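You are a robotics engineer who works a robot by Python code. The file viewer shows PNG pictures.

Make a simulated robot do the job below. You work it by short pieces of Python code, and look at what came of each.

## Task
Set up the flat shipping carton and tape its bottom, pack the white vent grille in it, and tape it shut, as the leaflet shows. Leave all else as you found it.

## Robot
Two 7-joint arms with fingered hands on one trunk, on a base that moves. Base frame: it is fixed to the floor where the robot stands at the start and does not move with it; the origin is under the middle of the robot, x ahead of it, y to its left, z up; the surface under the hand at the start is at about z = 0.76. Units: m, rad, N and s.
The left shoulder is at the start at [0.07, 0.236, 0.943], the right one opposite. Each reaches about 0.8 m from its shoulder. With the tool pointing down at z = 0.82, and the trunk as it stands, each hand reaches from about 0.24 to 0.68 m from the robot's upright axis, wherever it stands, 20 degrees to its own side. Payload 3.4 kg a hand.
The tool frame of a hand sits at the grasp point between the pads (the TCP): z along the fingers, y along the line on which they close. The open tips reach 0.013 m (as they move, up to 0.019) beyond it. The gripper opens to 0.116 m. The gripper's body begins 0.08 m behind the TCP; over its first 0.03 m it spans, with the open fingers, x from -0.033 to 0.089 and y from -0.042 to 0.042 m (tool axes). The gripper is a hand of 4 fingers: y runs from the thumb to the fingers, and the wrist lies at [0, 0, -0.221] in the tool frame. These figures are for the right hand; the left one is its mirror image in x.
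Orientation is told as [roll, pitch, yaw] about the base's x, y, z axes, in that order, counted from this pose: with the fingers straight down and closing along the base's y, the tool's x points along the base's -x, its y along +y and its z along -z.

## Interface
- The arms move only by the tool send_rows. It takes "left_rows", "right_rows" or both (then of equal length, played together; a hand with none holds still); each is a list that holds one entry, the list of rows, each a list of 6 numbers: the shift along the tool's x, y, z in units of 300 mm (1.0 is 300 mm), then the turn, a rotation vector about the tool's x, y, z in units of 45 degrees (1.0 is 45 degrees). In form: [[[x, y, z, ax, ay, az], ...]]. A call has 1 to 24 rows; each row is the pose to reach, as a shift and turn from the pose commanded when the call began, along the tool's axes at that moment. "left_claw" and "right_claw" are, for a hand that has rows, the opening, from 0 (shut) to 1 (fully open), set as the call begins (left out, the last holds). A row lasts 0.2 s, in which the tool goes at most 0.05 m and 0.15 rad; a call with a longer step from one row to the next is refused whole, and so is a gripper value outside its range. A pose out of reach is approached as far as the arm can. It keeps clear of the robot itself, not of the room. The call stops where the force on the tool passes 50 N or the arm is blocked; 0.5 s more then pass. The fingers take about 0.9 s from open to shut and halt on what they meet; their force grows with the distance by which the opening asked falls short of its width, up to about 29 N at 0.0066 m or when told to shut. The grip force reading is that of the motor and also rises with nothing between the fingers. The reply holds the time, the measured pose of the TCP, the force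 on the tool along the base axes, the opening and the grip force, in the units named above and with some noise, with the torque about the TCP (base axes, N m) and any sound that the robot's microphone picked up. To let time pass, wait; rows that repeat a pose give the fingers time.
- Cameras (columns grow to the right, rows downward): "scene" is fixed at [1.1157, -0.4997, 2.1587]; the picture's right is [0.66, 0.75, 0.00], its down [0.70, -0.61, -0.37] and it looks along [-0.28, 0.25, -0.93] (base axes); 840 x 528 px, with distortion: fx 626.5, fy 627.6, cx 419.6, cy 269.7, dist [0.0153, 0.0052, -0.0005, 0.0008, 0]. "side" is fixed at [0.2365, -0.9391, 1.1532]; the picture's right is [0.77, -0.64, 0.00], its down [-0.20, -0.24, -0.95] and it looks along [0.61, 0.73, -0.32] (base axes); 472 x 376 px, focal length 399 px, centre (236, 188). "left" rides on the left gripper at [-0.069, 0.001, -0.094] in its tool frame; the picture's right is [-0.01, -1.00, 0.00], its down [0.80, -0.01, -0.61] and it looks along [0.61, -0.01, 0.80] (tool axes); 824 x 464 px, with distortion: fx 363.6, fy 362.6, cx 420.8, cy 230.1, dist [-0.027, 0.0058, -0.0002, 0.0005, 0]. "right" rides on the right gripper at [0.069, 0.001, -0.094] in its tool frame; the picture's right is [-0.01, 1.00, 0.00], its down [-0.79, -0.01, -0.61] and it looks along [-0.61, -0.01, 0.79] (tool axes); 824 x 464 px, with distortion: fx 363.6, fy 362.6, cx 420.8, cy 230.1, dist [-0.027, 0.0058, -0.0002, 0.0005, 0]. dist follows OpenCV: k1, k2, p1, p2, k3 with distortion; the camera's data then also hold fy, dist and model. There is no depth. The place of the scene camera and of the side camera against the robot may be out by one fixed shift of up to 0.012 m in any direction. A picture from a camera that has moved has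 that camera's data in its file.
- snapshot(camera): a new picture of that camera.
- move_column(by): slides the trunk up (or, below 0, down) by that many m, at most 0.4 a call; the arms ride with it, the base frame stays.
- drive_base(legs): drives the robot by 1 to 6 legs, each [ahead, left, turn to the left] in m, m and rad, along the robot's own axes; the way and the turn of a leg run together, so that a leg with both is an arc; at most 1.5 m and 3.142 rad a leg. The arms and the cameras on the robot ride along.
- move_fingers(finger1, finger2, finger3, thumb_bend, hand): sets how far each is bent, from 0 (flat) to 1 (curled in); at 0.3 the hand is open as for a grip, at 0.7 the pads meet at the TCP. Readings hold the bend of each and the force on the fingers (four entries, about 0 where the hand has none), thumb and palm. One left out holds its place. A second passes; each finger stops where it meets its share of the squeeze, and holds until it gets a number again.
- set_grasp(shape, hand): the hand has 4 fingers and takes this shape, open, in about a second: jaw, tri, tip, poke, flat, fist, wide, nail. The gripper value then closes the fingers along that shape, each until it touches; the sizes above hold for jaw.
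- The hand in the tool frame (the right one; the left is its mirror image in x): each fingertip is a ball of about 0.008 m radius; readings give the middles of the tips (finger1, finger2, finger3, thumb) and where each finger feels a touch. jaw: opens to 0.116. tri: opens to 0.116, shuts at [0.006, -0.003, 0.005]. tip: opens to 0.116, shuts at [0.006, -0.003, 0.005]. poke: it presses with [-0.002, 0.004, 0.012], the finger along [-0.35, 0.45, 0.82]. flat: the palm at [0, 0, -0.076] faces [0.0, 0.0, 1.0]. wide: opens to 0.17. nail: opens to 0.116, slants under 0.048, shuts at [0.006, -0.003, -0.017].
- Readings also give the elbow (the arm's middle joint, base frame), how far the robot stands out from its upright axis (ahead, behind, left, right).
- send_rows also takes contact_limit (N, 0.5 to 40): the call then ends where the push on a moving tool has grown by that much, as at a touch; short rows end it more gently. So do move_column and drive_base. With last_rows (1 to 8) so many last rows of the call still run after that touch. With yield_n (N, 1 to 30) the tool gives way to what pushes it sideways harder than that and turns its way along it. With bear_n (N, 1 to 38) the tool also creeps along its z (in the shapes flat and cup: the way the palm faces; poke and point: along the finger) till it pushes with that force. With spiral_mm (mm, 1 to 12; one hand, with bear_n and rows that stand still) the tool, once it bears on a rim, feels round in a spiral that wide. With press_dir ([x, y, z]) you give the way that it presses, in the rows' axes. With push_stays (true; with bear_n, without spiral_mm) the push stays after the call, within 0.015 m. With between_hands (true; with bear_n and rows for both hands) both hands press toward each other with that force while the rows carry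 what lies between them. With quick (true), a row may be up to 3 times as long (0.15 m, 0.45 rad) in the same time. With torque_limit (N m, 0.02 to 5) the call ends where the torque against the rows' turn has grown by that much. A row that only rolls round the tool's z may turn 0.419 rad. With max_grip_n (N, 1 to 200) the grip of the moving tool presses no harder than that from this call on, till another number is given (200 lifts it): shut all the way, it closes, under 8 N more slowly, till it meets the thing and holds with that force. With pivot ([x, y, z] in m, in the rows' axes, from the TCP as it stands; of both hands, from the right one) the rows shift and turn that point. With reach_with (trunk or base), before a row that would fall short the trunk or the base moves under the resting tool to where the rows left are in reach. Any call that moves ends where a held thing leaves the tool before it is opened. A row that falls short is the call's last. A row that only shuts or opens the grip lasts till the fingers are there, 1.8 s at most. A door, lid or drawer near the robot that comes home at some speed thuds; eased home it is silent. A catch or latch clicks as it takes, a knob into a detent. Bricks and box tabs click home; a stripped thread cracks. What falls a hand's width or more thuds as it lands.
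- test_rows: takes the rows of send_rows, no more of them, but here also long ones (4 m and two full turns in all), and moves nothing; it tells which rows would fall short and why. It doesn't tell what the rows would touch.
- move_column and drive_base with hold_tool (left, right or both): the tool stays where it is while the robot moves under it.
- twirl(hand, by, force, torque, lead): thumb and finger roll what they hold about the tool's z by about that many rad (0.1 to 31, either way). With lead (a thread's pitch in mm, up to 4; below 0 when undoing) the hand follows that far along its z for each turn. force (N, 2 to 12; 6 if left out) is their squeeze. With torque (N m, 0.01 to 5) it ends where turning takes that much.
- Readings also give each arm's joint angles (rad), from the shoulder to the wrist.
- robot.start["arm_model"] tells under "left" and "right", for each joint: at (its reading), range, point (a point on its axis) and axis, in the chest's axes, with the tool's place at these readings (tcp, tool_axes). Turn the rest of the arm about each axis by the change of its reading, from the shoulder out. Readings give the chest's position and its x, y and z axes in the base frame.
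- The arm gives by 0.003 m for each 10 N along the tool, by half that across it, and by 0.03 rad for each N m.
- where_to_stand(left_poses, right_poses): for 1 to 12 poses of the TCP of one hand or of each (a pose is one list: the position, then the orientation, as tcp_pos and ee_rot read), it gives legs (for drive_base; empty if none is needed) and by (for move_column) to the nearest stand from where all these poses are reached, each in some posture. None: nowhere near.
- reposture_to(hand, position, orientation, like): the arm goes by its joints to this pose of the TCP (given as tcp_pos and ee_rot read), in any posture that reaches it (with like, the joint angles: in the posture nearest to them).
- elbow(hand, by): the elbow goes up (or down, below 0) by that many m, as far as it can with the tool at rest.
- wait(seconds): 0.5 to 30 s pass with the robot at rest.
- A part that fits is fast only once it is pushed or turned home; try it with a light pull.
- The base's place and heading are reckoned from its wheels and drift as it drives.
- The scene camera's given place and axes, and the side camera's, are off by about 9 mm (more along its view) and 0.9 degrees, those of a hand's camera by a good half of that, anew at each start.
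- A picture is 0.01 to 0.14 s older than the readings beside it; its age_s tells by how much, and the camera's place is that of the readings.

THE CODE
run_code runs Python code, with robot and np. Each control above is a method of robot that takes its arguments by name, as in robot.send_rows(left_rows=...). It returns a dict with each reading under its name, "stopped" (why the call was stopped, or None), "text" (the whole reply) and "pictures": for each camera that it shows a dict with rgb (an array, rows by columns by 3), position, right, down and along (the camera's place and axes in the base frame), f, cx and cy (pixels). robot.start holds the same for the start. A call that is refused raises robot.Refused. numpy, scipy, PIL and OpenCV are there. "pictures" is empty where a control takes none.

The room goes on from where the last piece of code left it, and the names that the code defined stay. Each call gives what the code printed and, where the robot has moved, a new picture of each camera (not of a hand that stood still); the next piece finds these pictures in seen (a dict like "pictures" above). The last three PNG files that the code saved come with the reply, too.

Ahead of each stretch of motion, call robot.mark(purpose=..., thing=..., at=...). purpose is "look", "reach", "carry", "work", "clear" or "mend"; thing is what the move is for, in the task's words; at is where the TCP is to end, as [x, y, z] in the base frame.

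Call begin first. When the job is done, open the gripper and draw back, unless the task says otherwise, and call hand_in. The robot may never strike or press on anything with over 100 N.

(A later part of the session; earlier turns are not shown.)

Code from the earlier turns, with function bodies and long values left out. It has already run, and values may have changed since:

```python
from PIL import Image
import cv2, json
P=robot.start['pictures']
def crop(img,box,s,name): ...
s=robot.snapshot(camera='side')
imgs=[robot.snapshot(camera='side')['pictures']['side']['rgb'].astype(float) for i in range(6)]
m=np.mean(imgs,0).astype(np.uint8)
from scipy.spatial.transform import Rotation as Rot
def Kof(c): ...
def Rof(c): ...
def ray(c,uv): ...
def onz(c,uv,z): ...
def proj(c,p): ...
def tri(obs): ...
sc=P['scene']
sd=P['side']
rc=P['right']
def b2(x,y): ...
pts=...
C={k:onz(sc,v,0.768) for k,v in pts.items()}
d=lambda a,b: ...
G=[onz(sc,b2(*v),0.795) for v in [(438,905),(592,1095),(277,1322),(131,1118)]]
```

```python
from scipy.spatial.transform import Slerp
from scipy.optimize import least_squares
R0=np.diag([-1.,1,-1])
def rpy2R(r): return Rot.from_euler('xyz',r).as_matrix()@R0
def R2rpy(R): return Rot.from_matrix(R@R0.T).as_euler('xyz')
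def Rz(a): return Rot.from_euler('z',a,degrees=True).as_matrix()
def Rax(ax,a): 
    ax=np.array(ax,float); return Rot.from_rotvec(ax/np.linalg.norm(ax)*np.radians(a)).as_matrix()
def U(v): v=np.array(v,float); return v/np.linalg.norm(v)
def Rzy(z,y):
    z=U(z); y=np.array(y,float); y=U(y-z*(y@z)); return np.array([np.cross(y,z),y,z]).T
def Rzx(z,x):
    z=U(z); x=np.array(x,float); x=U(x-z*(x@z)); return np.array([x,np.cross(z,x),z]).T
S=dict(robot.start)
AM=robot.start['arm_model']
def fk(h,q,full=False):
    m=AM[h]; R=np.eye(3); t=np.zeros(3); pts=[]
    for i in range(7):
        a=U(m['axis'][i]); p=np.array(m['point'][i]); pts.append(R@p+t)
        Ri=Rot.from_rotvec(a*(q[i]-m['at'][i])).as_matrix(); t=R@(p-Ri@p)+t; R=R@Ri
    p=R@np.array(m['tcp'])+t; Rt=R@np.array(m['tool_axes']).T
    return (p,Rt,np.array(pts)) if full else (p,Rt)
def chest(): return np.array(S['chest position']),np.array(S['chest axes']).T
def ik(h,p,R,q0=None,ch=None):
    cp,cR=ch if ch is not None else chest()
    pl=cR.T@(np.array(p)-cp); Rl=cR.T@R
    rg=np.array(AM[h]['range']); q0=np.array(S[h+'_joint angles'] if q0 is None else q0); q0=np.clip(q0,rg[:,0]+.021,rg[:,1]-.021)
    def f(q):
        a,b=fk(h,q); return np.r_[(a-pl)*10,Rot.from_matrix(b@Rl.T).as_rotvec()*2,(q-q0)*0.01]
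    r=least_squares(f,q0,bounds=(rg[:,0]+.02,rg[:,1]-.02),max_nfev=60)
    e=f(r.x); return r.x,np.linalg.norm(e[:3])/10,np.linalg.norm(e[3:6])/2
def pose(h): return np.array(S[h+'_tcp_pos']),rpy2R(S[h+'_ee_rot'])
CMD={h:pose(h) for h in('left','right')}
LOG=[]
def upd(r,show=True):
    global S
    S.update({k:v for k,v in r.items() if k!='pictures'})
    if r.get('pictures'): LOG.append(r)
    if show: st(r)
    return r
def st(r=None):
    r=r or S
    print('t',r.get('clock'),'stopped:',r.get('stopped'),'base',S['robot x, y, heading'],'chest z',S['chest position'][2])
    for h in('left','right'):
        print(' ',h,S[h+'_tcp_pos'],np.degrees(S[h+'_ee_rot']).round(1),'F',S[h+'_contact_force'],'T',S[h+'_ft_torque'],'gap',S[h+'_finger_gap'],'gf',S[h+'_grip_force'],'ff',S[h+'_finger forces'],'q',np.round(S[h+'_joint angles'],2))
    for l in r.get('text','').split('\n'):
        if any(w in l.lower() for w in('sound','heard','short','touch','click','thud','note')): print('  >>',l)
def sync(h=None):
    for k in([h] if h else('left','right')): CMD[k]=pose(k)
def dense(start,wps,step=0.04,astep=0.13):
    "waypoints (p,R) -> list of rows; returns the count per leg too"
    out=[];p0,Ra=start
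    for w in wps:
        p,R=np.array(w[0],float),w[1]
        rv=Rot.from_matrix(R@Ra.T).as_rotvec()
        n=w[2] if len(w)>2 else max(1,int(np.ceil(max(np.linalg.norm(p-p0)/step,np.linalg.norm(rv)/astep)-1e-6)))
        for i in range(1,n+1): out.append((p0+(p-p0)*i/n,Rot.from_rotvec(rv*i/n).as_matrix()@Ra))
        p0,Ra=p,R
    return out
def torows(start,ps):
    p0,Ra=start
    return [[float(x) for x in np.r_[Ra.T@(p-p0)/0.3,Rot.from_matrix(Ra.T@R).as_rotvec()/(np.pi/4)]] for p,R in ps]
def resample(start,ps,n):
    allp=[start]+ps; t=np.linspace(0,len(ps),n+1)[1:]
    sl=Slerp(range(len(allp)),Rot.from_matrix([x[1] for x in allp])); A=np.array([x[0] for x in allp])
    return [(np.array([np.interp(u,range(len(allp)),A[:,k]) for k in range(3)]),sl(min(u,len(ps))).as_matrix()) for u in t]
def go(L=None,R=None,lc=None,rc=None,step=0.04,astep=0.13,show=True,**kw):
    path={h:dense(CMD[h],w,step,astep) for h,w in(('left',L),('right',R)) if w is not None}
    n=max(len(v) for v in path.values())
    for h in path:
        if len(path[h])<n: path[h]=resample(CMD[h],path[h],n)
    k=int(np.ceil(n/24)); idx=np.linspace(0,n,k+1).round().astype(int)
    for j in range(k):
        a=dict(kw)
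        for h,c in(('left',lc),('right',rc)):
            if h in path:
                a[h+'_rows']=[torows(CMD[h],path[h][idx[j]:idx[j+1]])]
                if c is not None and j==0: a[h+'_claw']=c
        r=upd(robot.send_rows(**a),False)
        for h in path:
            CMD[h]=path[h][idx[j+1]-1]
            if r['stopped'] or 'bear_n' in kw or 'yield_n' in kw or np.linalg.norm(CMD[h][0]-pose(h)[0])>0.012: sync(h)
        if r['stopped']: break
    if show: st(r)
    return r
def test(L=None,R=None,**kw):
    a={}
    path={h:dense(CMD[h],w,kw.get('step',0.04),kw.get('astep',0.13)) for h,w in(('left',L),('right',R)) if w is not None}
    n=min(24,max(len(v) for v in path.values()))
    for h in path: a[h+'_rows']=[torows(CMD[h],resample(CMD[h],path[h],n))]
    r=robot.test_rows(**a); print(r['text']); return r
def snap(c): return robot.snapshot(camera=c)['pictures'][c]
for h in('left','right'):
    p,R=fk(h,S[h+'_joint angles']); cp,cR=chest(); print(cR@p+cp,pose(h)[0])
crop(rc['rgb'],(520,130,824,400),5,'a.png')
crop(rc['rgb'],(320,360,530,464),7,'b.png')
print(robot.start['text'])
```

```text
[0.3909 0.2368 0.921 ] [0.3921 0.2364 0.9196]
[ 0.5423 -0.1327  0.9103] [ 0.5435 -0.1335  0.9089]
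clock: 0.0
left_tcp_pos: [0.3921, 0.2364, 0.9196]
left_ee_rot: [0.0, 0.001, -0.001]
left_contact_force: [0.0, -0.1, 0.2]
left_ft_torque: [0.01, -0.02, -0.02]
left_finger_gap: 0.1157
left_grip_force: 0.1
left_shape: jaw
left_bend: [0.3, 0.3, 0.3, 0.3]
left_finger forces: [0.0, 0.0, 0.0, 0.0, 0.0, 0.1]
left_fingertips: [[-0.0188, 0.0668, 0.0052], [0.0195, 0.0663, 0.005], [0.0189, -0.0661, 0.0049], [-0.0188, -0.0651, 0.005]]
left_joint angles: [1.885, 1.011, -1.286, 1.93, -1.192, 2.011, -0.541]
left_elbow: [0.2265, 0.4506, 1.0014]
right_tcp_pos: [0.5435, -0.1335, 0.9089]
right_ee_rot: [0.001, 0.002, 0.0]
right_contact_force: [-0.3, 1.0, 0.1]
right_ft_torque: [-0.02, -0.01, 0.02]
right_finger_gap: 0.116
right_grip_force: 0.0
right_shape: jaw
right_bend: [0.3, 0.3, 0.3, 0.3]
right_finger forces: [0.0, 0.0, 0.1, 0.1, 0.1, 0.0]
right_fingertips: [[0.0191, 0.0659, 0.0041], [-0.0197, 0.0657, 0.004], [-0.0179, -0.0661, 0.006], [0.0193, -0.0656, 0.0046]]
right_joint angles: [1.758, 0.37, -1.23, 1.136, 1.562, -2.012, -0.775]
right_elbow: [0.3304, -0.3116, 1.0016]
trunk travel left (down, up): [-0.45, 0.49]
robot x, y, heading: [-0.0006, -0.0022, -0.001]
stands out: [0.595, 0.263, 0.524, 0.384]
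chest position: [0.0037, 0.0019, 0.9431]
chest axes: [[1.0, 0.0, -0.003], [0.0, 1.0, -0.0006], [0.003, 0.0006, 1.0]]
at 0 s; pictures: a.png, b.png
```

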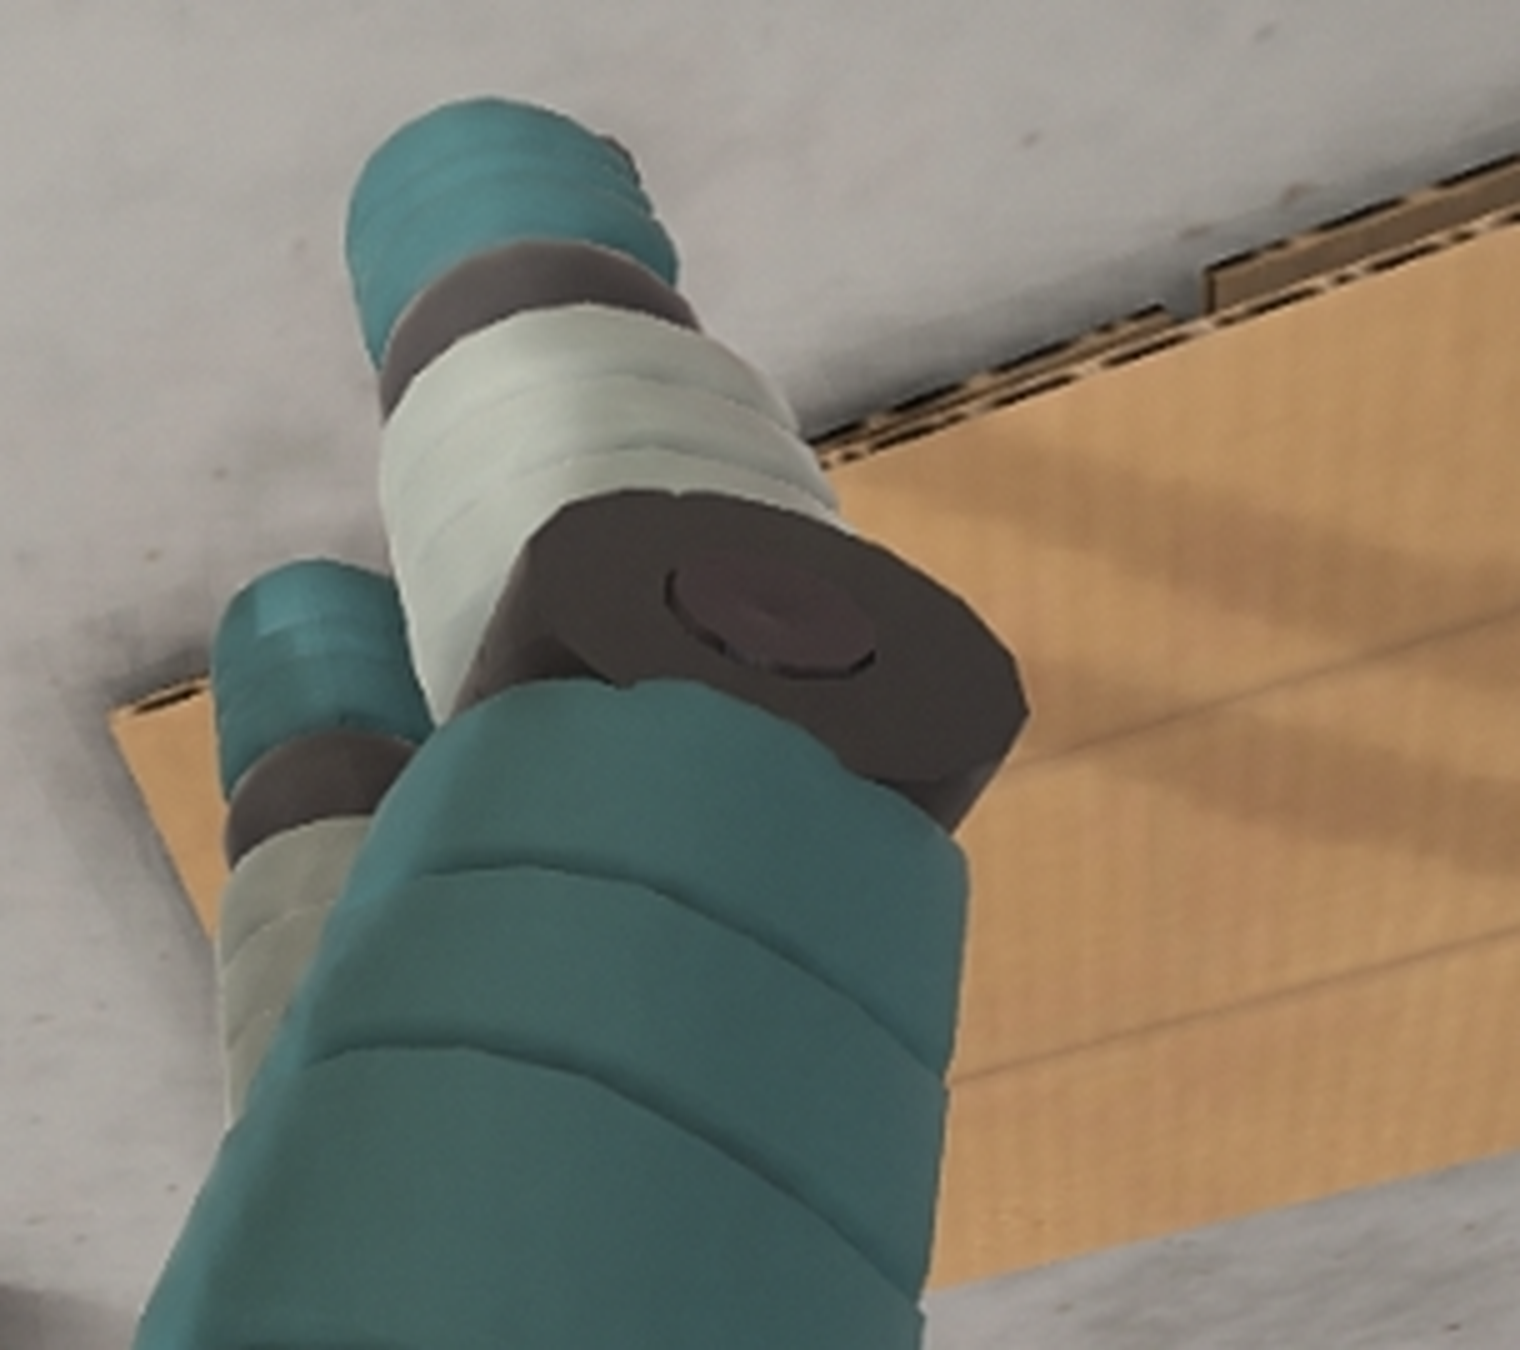

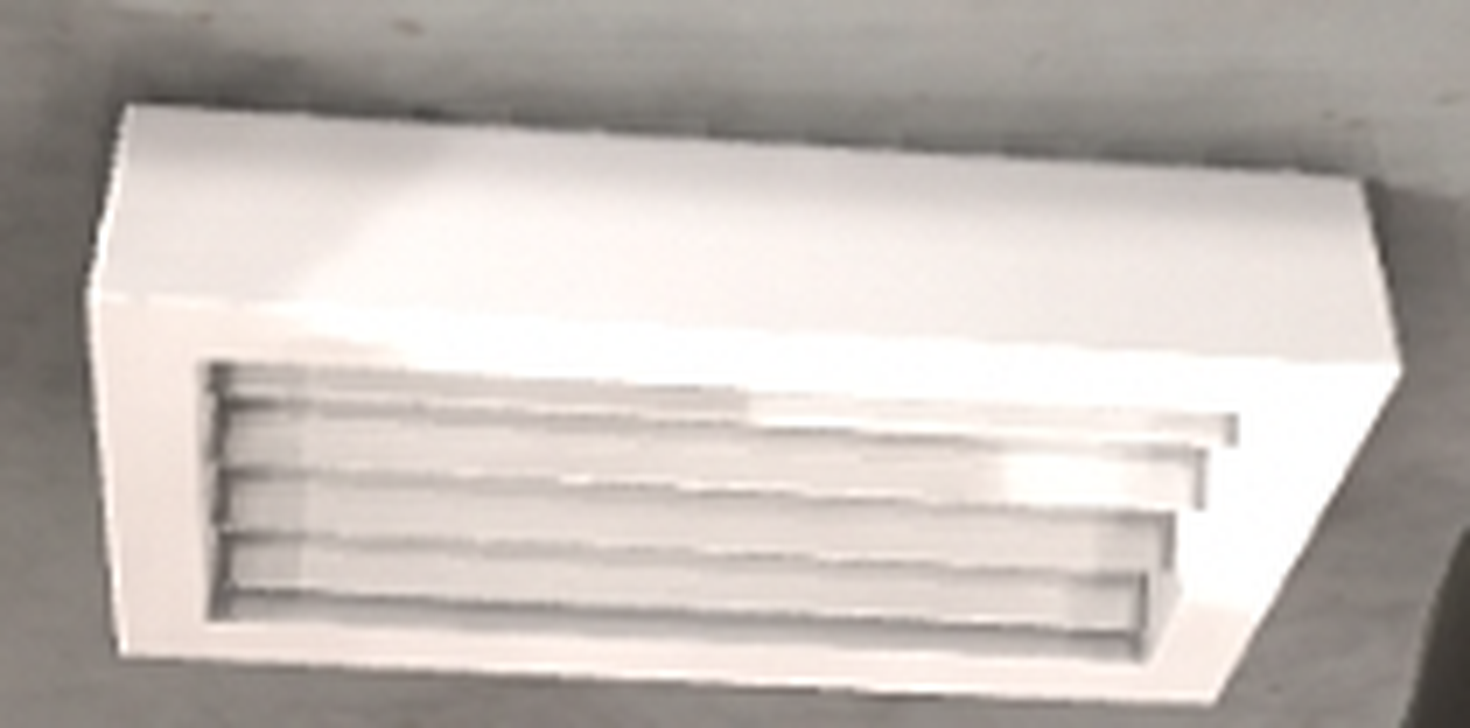

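```python
# hand camera mounts in tool frame
MOUNT={}
for h in('left','right'):
    p,R=pose(h); c=P[h]; MOUNT[h]=(R.T@(c['position']-p),R.T@Rof(c))
print(MOUNT)
def camat(h,p,R):
    c=dict(P[h]); Rc=R@MOUNT[h][1]; c.update(position=p+R@MOUNT[h][0],right=Rc[:,0],down=Rc[:,1],along=Rc[:,2]); return c
cp,cR=chest(); cp2=cp+[0,0,0.38]
q0=np.array(S['right_joint angles']); rg=np.array(AM['right']['range'])
tgt=np.array([1.22,-0.62,0.78])
def f(q):
    p,R=fk('right',q); p=cR@p+cp2; R=cR@R; c=camat('right',p,R)
    v=Rof(c).T@(tgt-c['position']); 
    o=c['position']; t2=np.array([1.10,-0.6,0.77]); fr=(0.965-o[0])/(t2[0]-o[0]); z=o[2]+fr*(t2[2]-o[2])
    return np.r_[(q-q0)*0.3,v[0]/v[2]*3,(v[1]/v[2]+0.15)*3,max(0,1.05-z)*40]
r=least_squares(f,np.clip(q0,rg[:,0]+.1,rg[:,1]-.1),bounds=(rg[:,0]+.09,rg[:,1]-.09))
print(r.x,f(r.x)); p,R=fk('right',r.x); p=cR@p+cp2; R=cR@R; print(p,np.degrees(R2rpy(R)),R, camat('right',p,R)['position'])
pl,Rl=p,R
print(proj(sc,[0.2365,-0.9391,0]),proj(sc,[0.2365,-0.9391,1.15]))
```

```text
{'left': (array([-0.0691, -0.0003, -0.0925]), array([[-0.0098,  0.7946,  0.607 ],
       [-1.    , -0.0073, -0.0067],
       [-0.0009, -0.6071,  0.7946]])), 'right': (array([ 0.0695,  0.0014, -0.0941]), array([[-0.0078, -0.7944, -0.6074],
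       [ 1.    , -0.005 , -0.0063],
       [ 0.0019, -0.6074,  0.7944]]))}
[ 2.0242  0.2534 -1.3043  0.2533  1.2835 -1.1114  0.8176] [ 0.0799 -0.035  -0.0223 -0.2648 -0.0836  0.2702  0.4778 -0.0257  0.0424  0.0877]
[ 0.7623 -0.3136  1.4696] [  46.2762   36.1982 -121.5636] [[ 0.4224  0.3655  0.8294]
 [ 0.6876 -0.7255 -0.0305]
 [ 0.5906  0.5832 -0.5578]] [ 0.7142 -0.264   1.564 ]
[152.3922 404.5783] [-118.3027  288.4791]
at 0 s; pictures: none, as the robot has not moved
```

```python
print(onz(sc,(345,43),0),onz(sc,(465,118),0))
robot.mark(purpose='look',thing='tape',at=[0.735,-0.32,1.45])
r=upd(robot.move_column(by=0.38)); sync()
pl=np.array([0.735,-0.32,1.45])
t=test(R=[(pl,Rl)])
```

```text
[-0.5358  0.5261  0.    ] [0.0896 0.6533 0.    ]
t 5.4 stopped: None base [-0.0006, -0.0022, -0.001] chest z 1.323
  left [0.3928, 0.2363, 1.2991] [-0.1  0.1 -0.1] F [-0.1, -0.7, 0.2] T [0.02, -0.02, 0.0] gap 0.1157 gf 0.1 ff [0.1, 0.0, 0.1, 0.1, 0.0, 0.0] q [ 1.89  1.01 -1.29  1.93 -1.19  2.01 -0.54]
  right [0.5438, -0.1326, 1.2894] [-0.1  0.2  0. ] F [-0.4, -0.1, 0.3] T [0.01, -0.02, -0.02] gap 0.116 gf 0.1 ff [0.0, 0.1, 0.1, 0.0, 0.1, 0.1] q [ 1.76  0.37 -1.23  1.14  1.56 -2.02 -0.77]
every row is in reach
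right fingertips at the last pose, as now bent (base frame): [[0.77, -0.356, 1.497], [0.754, -0.383, 1.475], [0.706, -0.287, 1.398], [0.722, -0.261, 1.42]]
at 5 s; pictures: scene, right, left, side
```

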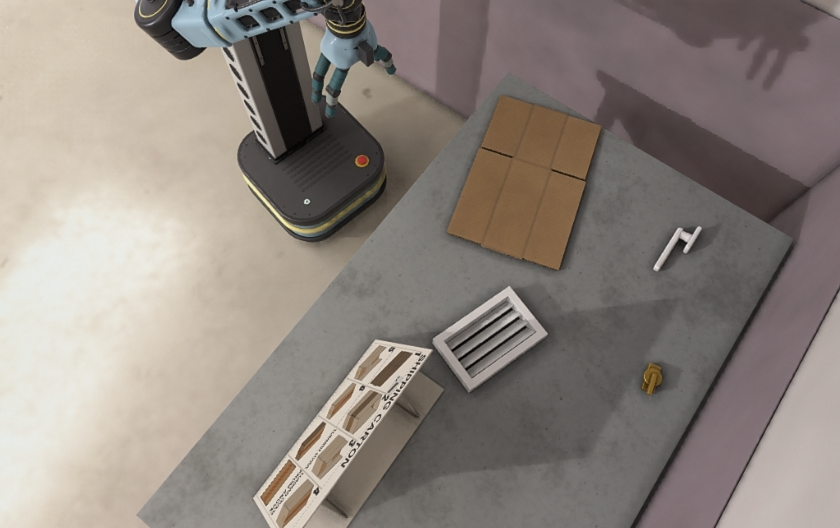

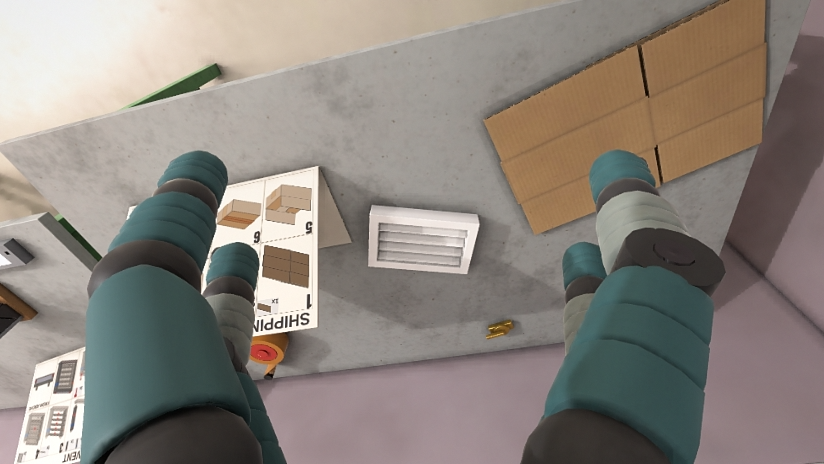

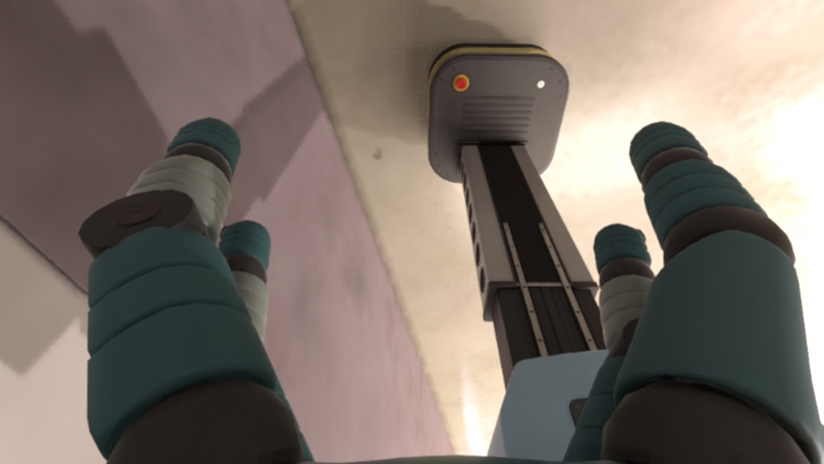

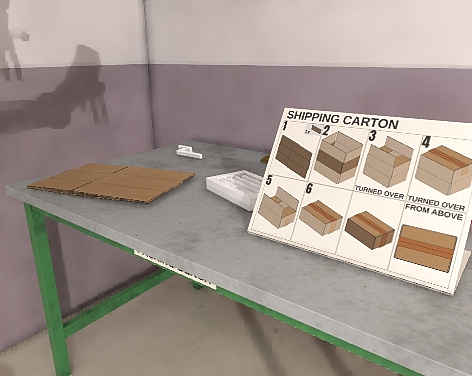

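```python
V1=dict(seen)
crop(seen['right']['rgb'],(220,300,340,400),8,'a.png')
print(onz(seen['right'],(262,352),0.82))
r=go(R=[(pl,Rl)])
```

```text
[ 1.3032 -0.5574  0.82  ]
t 10.8 stopped: None base [-0.0006, -0.0022, -0.001] chest z 1.3253
  left [0.3933, 0.2353, 1.2998] [ 0.   0.1 -0.1] F [-0.8, 0.1, -1.0] T [0.03, -0.02, -0.02] gap 0.1157 gf 0.1 ff [0.1, 0.0, 0.1, 0.0, 0.0, 0.0] q [ 1.88  1.02 -1.29  1.94 -1.19  2.   -0.54]
  right [0.7344, -0.3217, 1.4508] [  46.4   36.2 -121.5] F [-0.4, 0.2, -0.6] T [0.0, -0.01, 0.0] gap 0.116 gf 0.1 ff [0.0, 0.0, 0.0, 0.0, 0.0, 0.0] q [ 1.89  0.6  -1.21  0.92  1.13 -1.23  1.11]
at 11 s; pictures: scene, right, side, a.png
```

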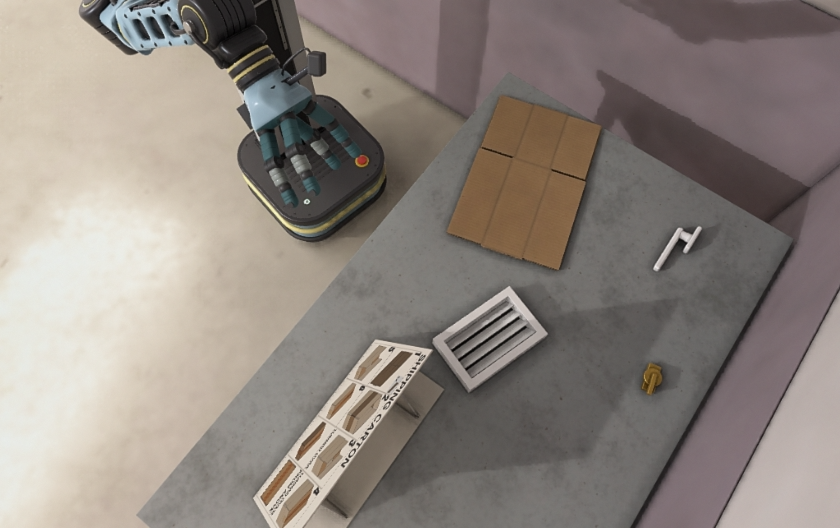

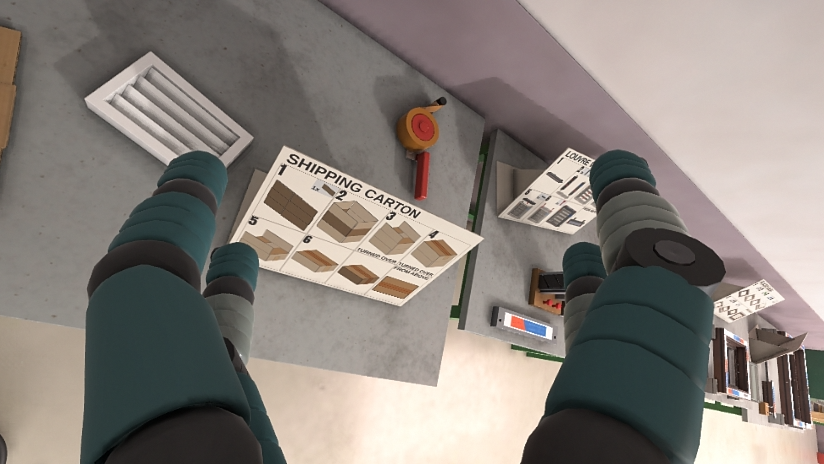

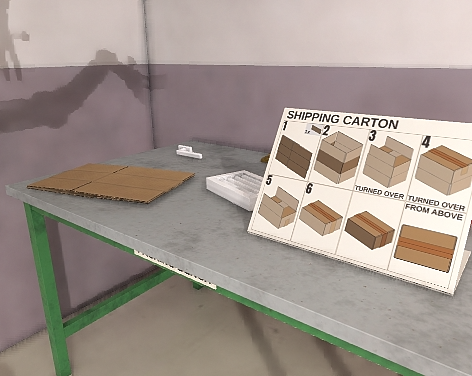

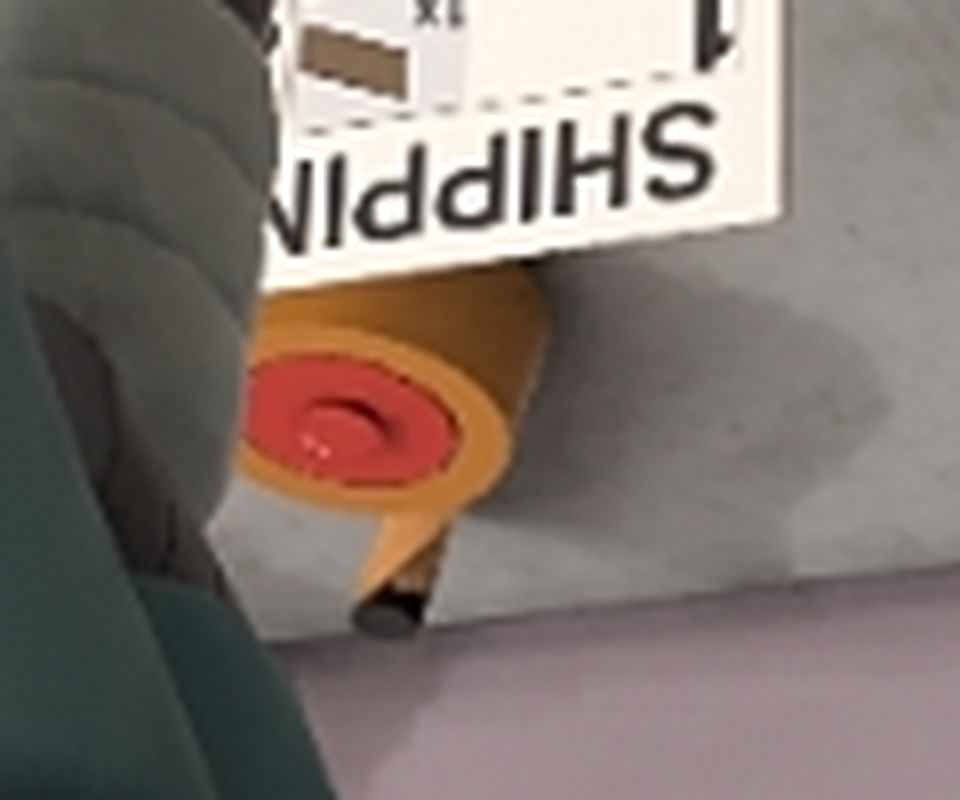

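```python
V2=dict(seen)
def avg(cam,n=5):
    ps=[snap(cam) for i in range(n)]; c=dict(ps[0]); c['rgb']=np.mean([p['rgb'].astype(float) for p in ps],0).astype(np.uint8)
    for k in('position','right','down','along'): c[k]=np.mean([p[k] for p in ps],0)
    return c
c2=avg('right')
crop(c2['rgb'],(370,80,480,220),10,'a.png')
crop(c2['rgb'],(220,135,495,315),5,'b.png')
print('hub',tri([(V1['right'],(262.5,353)),(c2,(424,127))]))
print('roller',tri([(V1['right'],(268,376.5)),(c2,(442.5,100))]))
for k,v in {'h_end':(423,197),'h_top':(426,153)}.items(): print(k,onz(c2,v,0.80))
for k,v in {'t_fr':(487,120),'t_nr':(437,386),'t2_n':(459,329),'t2_f':(497,129)}.items(): print(k,onz(c2,v,0.76))
print('leaf top',tri([(V1['right'],(317,327)),(c2,(284,146))]), tri([(V1['right'],(318,166.5)),(sc,(375,339))]))
print('grille',tri([(V1['right'],(468,273.5)),(c2,(152,51.5))]),tri([(V1['right'],(368.5,266)),(c2,(254,138))]),tri([(V1['right'],(479,222)),(c2,(85,98))]))
print('table nr',tri([(V1['right'],(0,146)),(c2,(437,386))]))
```

```text
hub (array([ 1.2824, -0.5436,  0.8374]), [0.0007, 0.0007])
roller (array([ 1.3937, -0.5576,  0.8376]), [0.0025, 0.0025])
h_end [ 1.1382 -0.6416  0.8   ]
h_top [ 1.2525 -0.5956  0.8   ]
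t_fr [ 1.5472 -0.7588  0.76  ]
t_nr [ 0.7365 -0.9238  0.76  ]
t2_n [ 0.8965 -0.9314  0.76  ]
t2_f [ 1.5509 -0.8087  0.76  ]
leaf top (array([ 0.9196, -0.2906,  1.0369]), [0.0004, 0.0004]) (array([ 0.77  , -0.321 ,  0.8009]), [0.0052, 0.0052])
grille (array([ 1.028 , -0.0342,  0.8104]), [0.0006, 0.0006]) (array([ 0.9988, -0.2462,  0.8168]), [0.0001, 0.0001]) (array([ 0.8929, -0.0193,  0.8083]), [0.0024, 0.0024])
table nr (array([ 0.7375, -0.9133,  0.7699]), [0.0024, 0.0024])
at 11 s; pictures: a.png, b.png
```

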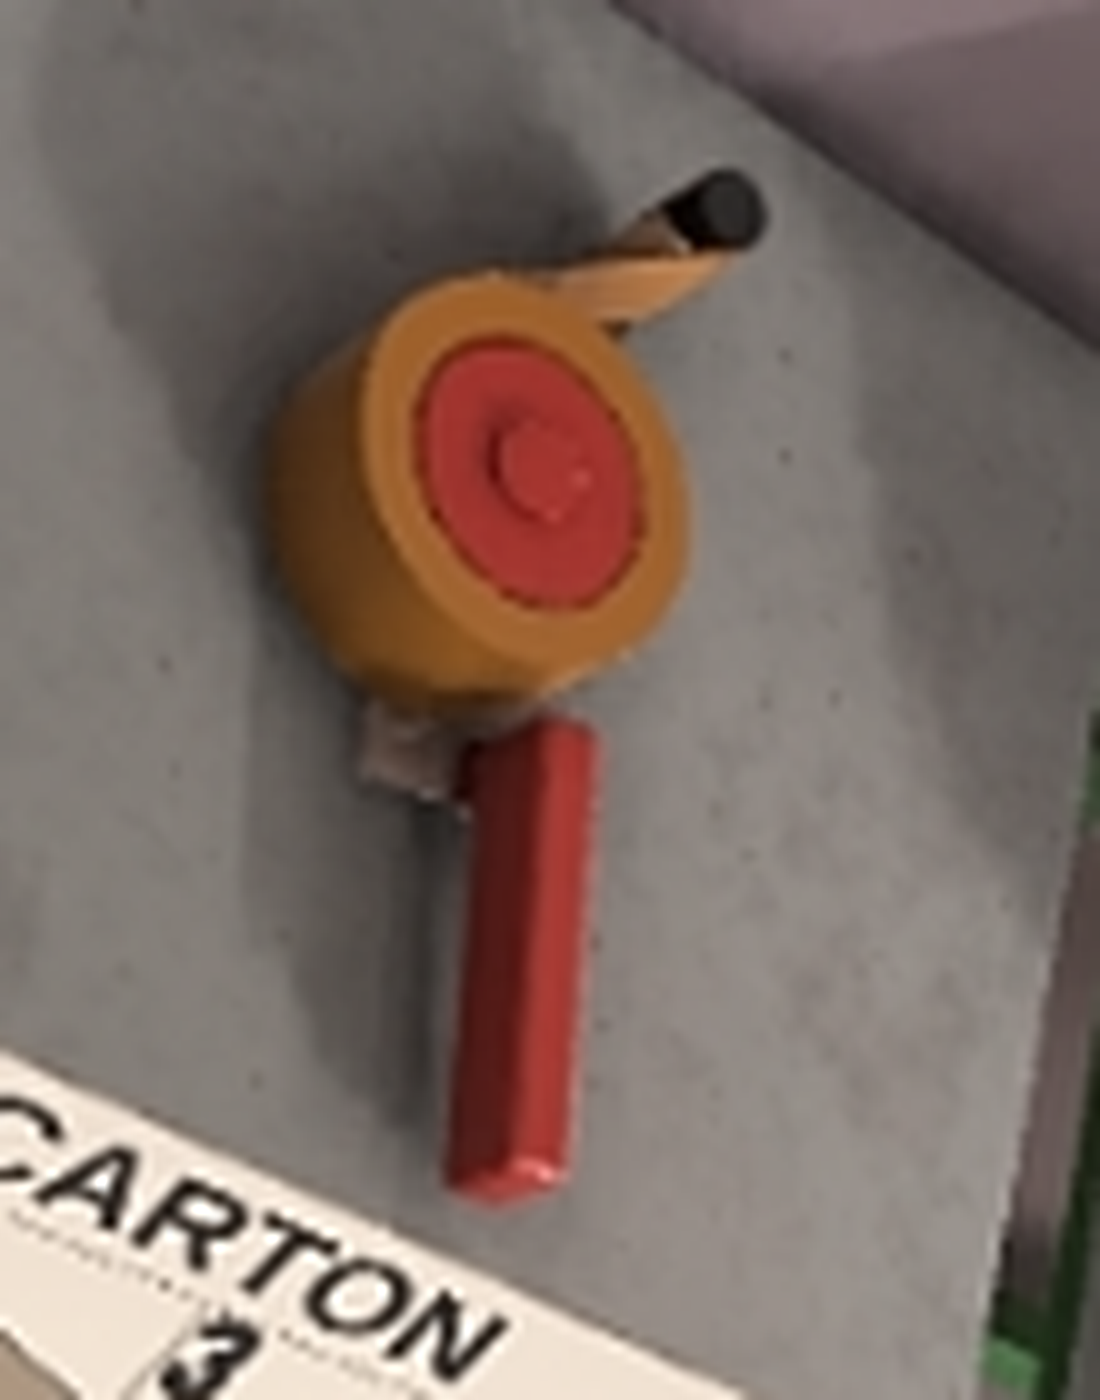

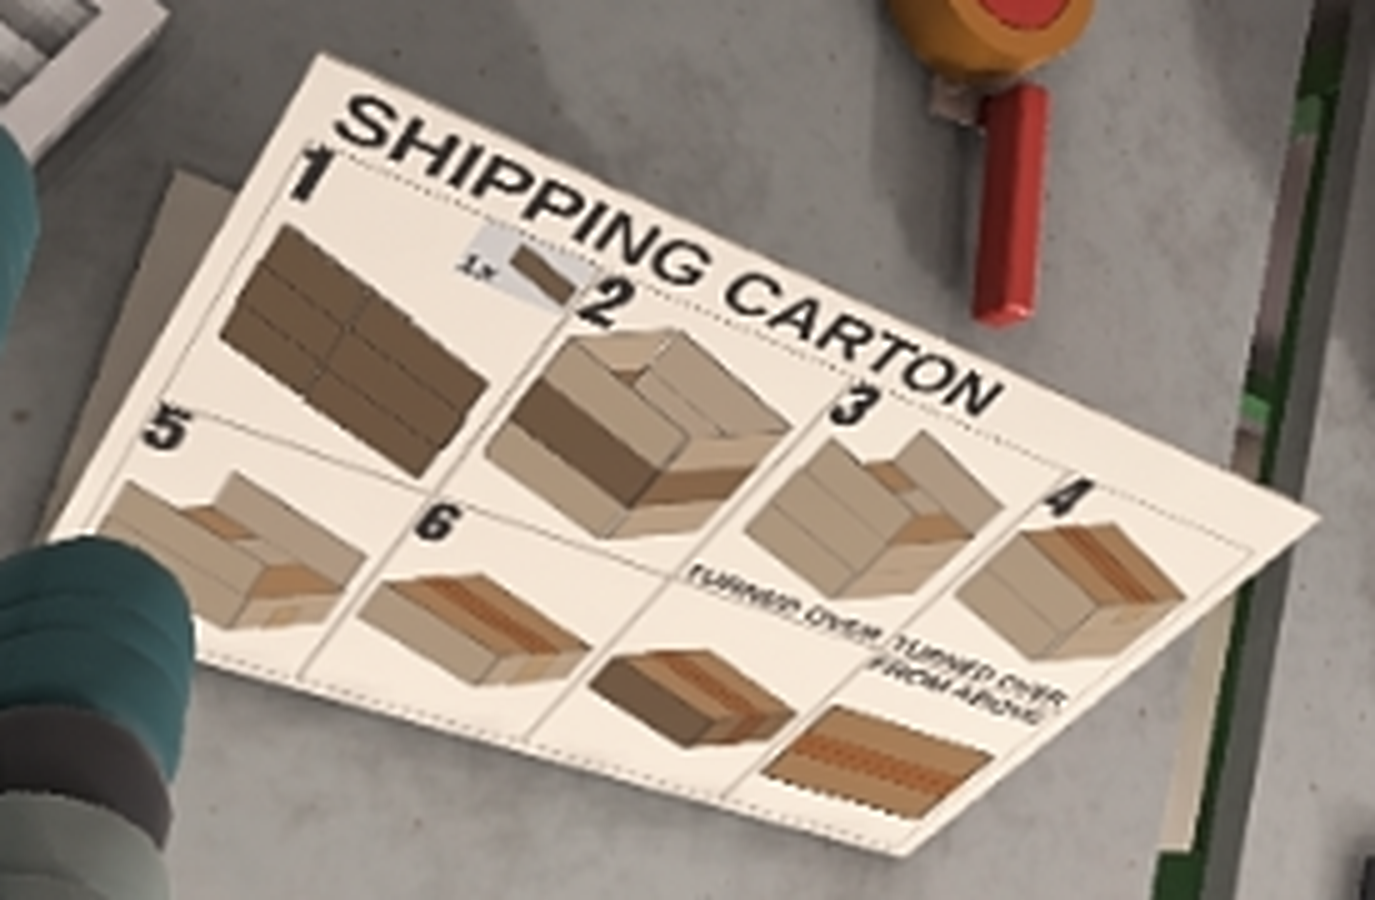

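```python
from PIL import ImageDraw
def tiles(items,name,half=14,s=10,cols=5):
    "items: (img,(u,v),label) -> contact sheet with a cross at (u,v)"
    W=(2*half+1)*s; rows=int(np.ceil(len(items)/cols)); out=Image.new('RGB',(W*min(cols,len(items)),W*rows))
    for i,(img,uv,lab) in enumerate(items):
        u,v=uv; M=np.array([[s,0,W/2-s*u],[0,s,W/2-s*v]],float)
        t=Image.fromarray(cv2.warpAffine(img,M,(W,W),flags=cv2.INTER_CUBIC)); d=ImageDraw.Draw(t)
        d.line([W/2-8,W/2,W/2+8,W/2],fill=(0,255,0)); d.line([W/2,W/2-8,W/2,W/2+8],fill=(0,255,0)); d.text((3,3),lab,fill=(255,255,0)); d.rectangle([0,0,W-1,W-1],outline=(0,0,0))
        out.paste(t,((i%cols)*W,(i//cols)*W))
    out.save(name)
def tipsW(h,s=None):
    s=s or S; return np.array(s[h+'_tcp_pos'])+np.array(s[h+'_fingertips'])@rpy2R(s[h+'_ee_rot']).T
S0=robot.start; S2=dict(S)
S1=dict(S); S1.update(right_tcp_pos=[0.5438,-0.1326,1.2894],right_ee_rot=[-0.001,0.003,0.0])
it=[]
for nm,c,s,h in(('0r',P['scene'],S0,'right'),('0l',P['scene'],S0,'left'),('1r',V1['scene'],S1,'right'),('2r',V2['scene'],S2,'right'),('s0r',P['side'],S0,'right')):
    for i,t in enumerate(tipsW(h,s)):
        uv=proj(c,t); it.append((c['rgb'],uv,f'{nm}{i} {uv.round(1)}'))
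tiles(it,'a.png',cols=4)
```

```text
at 11 s; pictures: a.png
```

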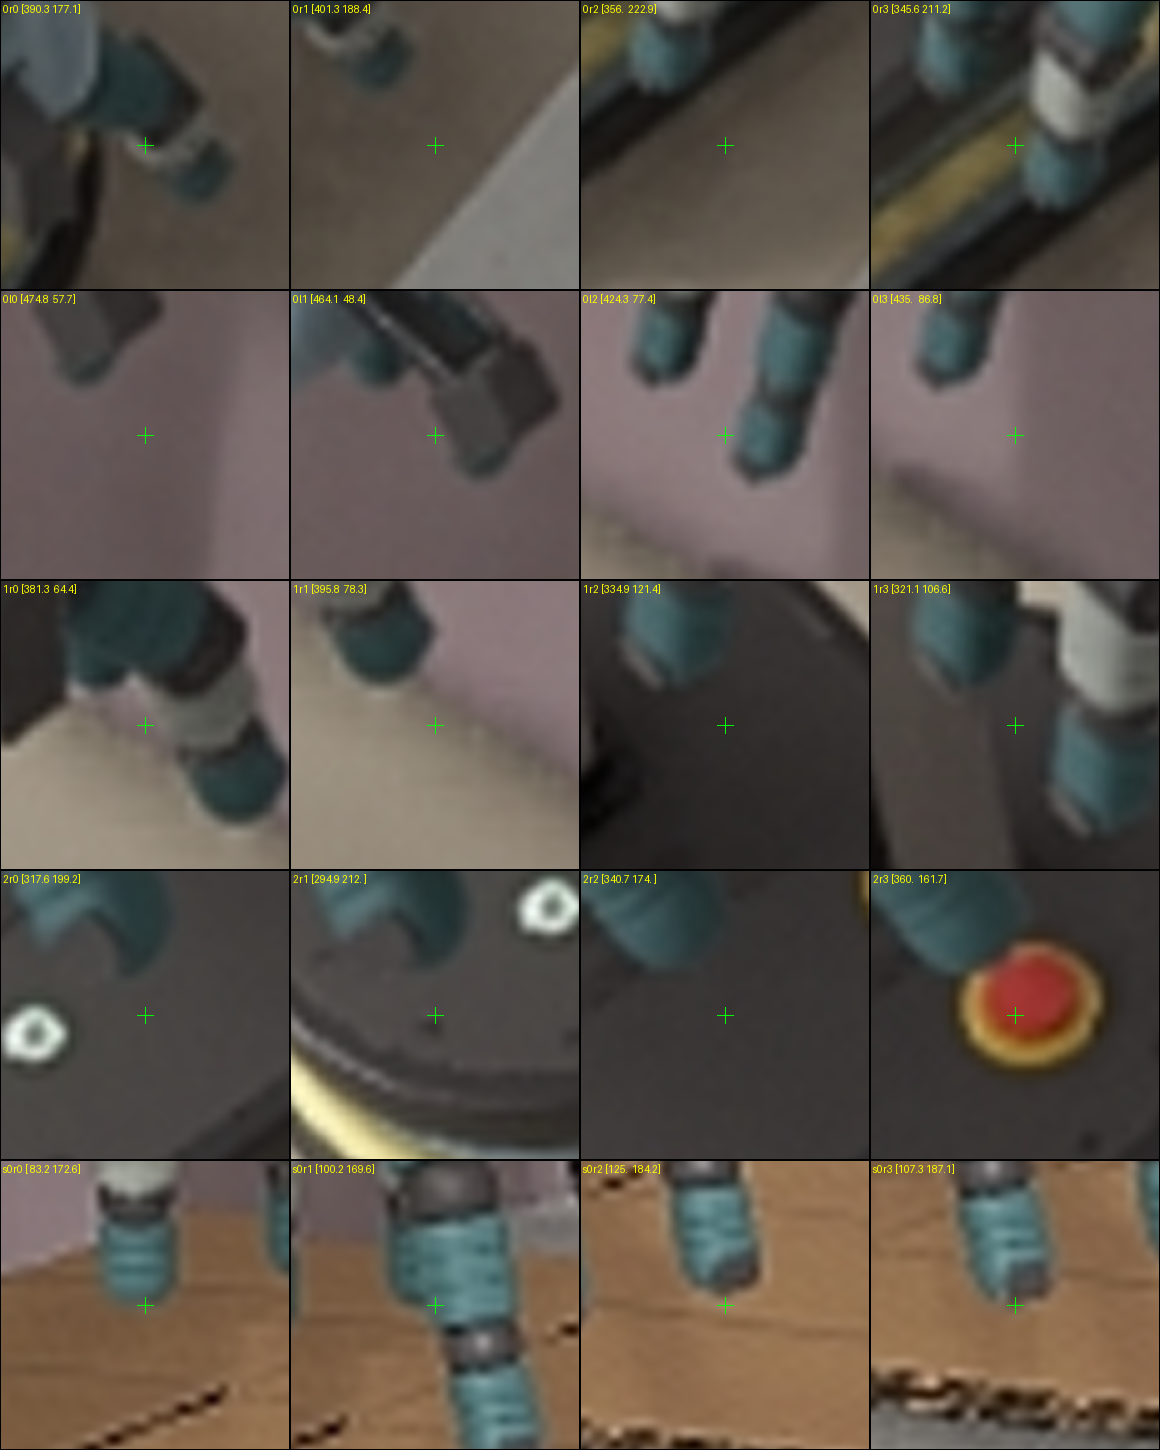

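```python
VW={'sc':avg('scene'),'sd':avg('side'),'r0':P['right'],'r1':V1['right'],'r2':c2}
VW['sc'].update({k:P['scene'][k] for k in('position','right','down','along')})
OBS={
'c_nr':{'sc':(446.5,231.5),'sd':(148,202),'r0':(541.5,272.5),'r1':(483.5,121.5)},
'c_fr':{'sc':(559,269),'sd':(194.5,173),'r1':(534.5,235),'r2':(21,31.5)},
'c_fl':{'sc':(601.5,125.5),'sd':(87,163.5),'r1':(761,143)},
'c_nl':{'sc':(500,95.5),'sd':(26,185.5)},
'slot_ni':{'sc':(512.7,156.7),'sd':(91,181.5),'r1':(647,96)},
'slot_fi':{'sc':(551.3,169),'sd':(112,172.7),'r1':(657,147)},
'g_nl':{'sc':(509,285.8),'sd':(205.8,177.5),'r0':(519.5,412.5),'r1':(479,222),'r2':(85,98)},
'g_fl':{'sc':(547.5,333.3),'sd':(244,169.5),'r0':(493,460),'r1':(468,273.5),'r2':(152,51.5)},
'g_fr':{'sc':(469,390),'r0':(336.7,453),'r1':(368.5,266),'r2':(254,138)},
'g_nr':{'sc':(432.3,339),'r0':(332.3,402),'r1':(370,214)},
'l_tl':{'sc':(432.5,349.5),'sd':(284.5,107.5),'r1':(317,327),'r2':(284,146)},
'l_bl':{'sc':(375,339),'sd':(247,231),'r1':(318,166.5)},
'l_br':{'sc':(253,498),'sd':(453,295),'r2':(401,306)},
'l_base':{'sc':(444,389),'r0':(311,414),'r1':(352.5,243),'r2':(255,169)},
't_nr':{'sc':(137,516),'r1':(-1,146),'r2':(437,386)},
't_nl':{'sc':(507.5,72.5),'sd':(5,186)},
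't_fl':{'sc':(793,240),'sd':(192,143),'r1':(712,312)},
}
del OBS['t_fl']['r1']
it=[(VW[v]['rgb'],uv,f'{k} {v} {uv}') for k,o in OBS.items() for v,uv in o.items()]
tiles(it[:30],'a.png',half=10,cols=6); tiles(it[30:],'b.png',half=10,cols=6)
```

```text
at 11 s; pictures: a.png, b.png
```

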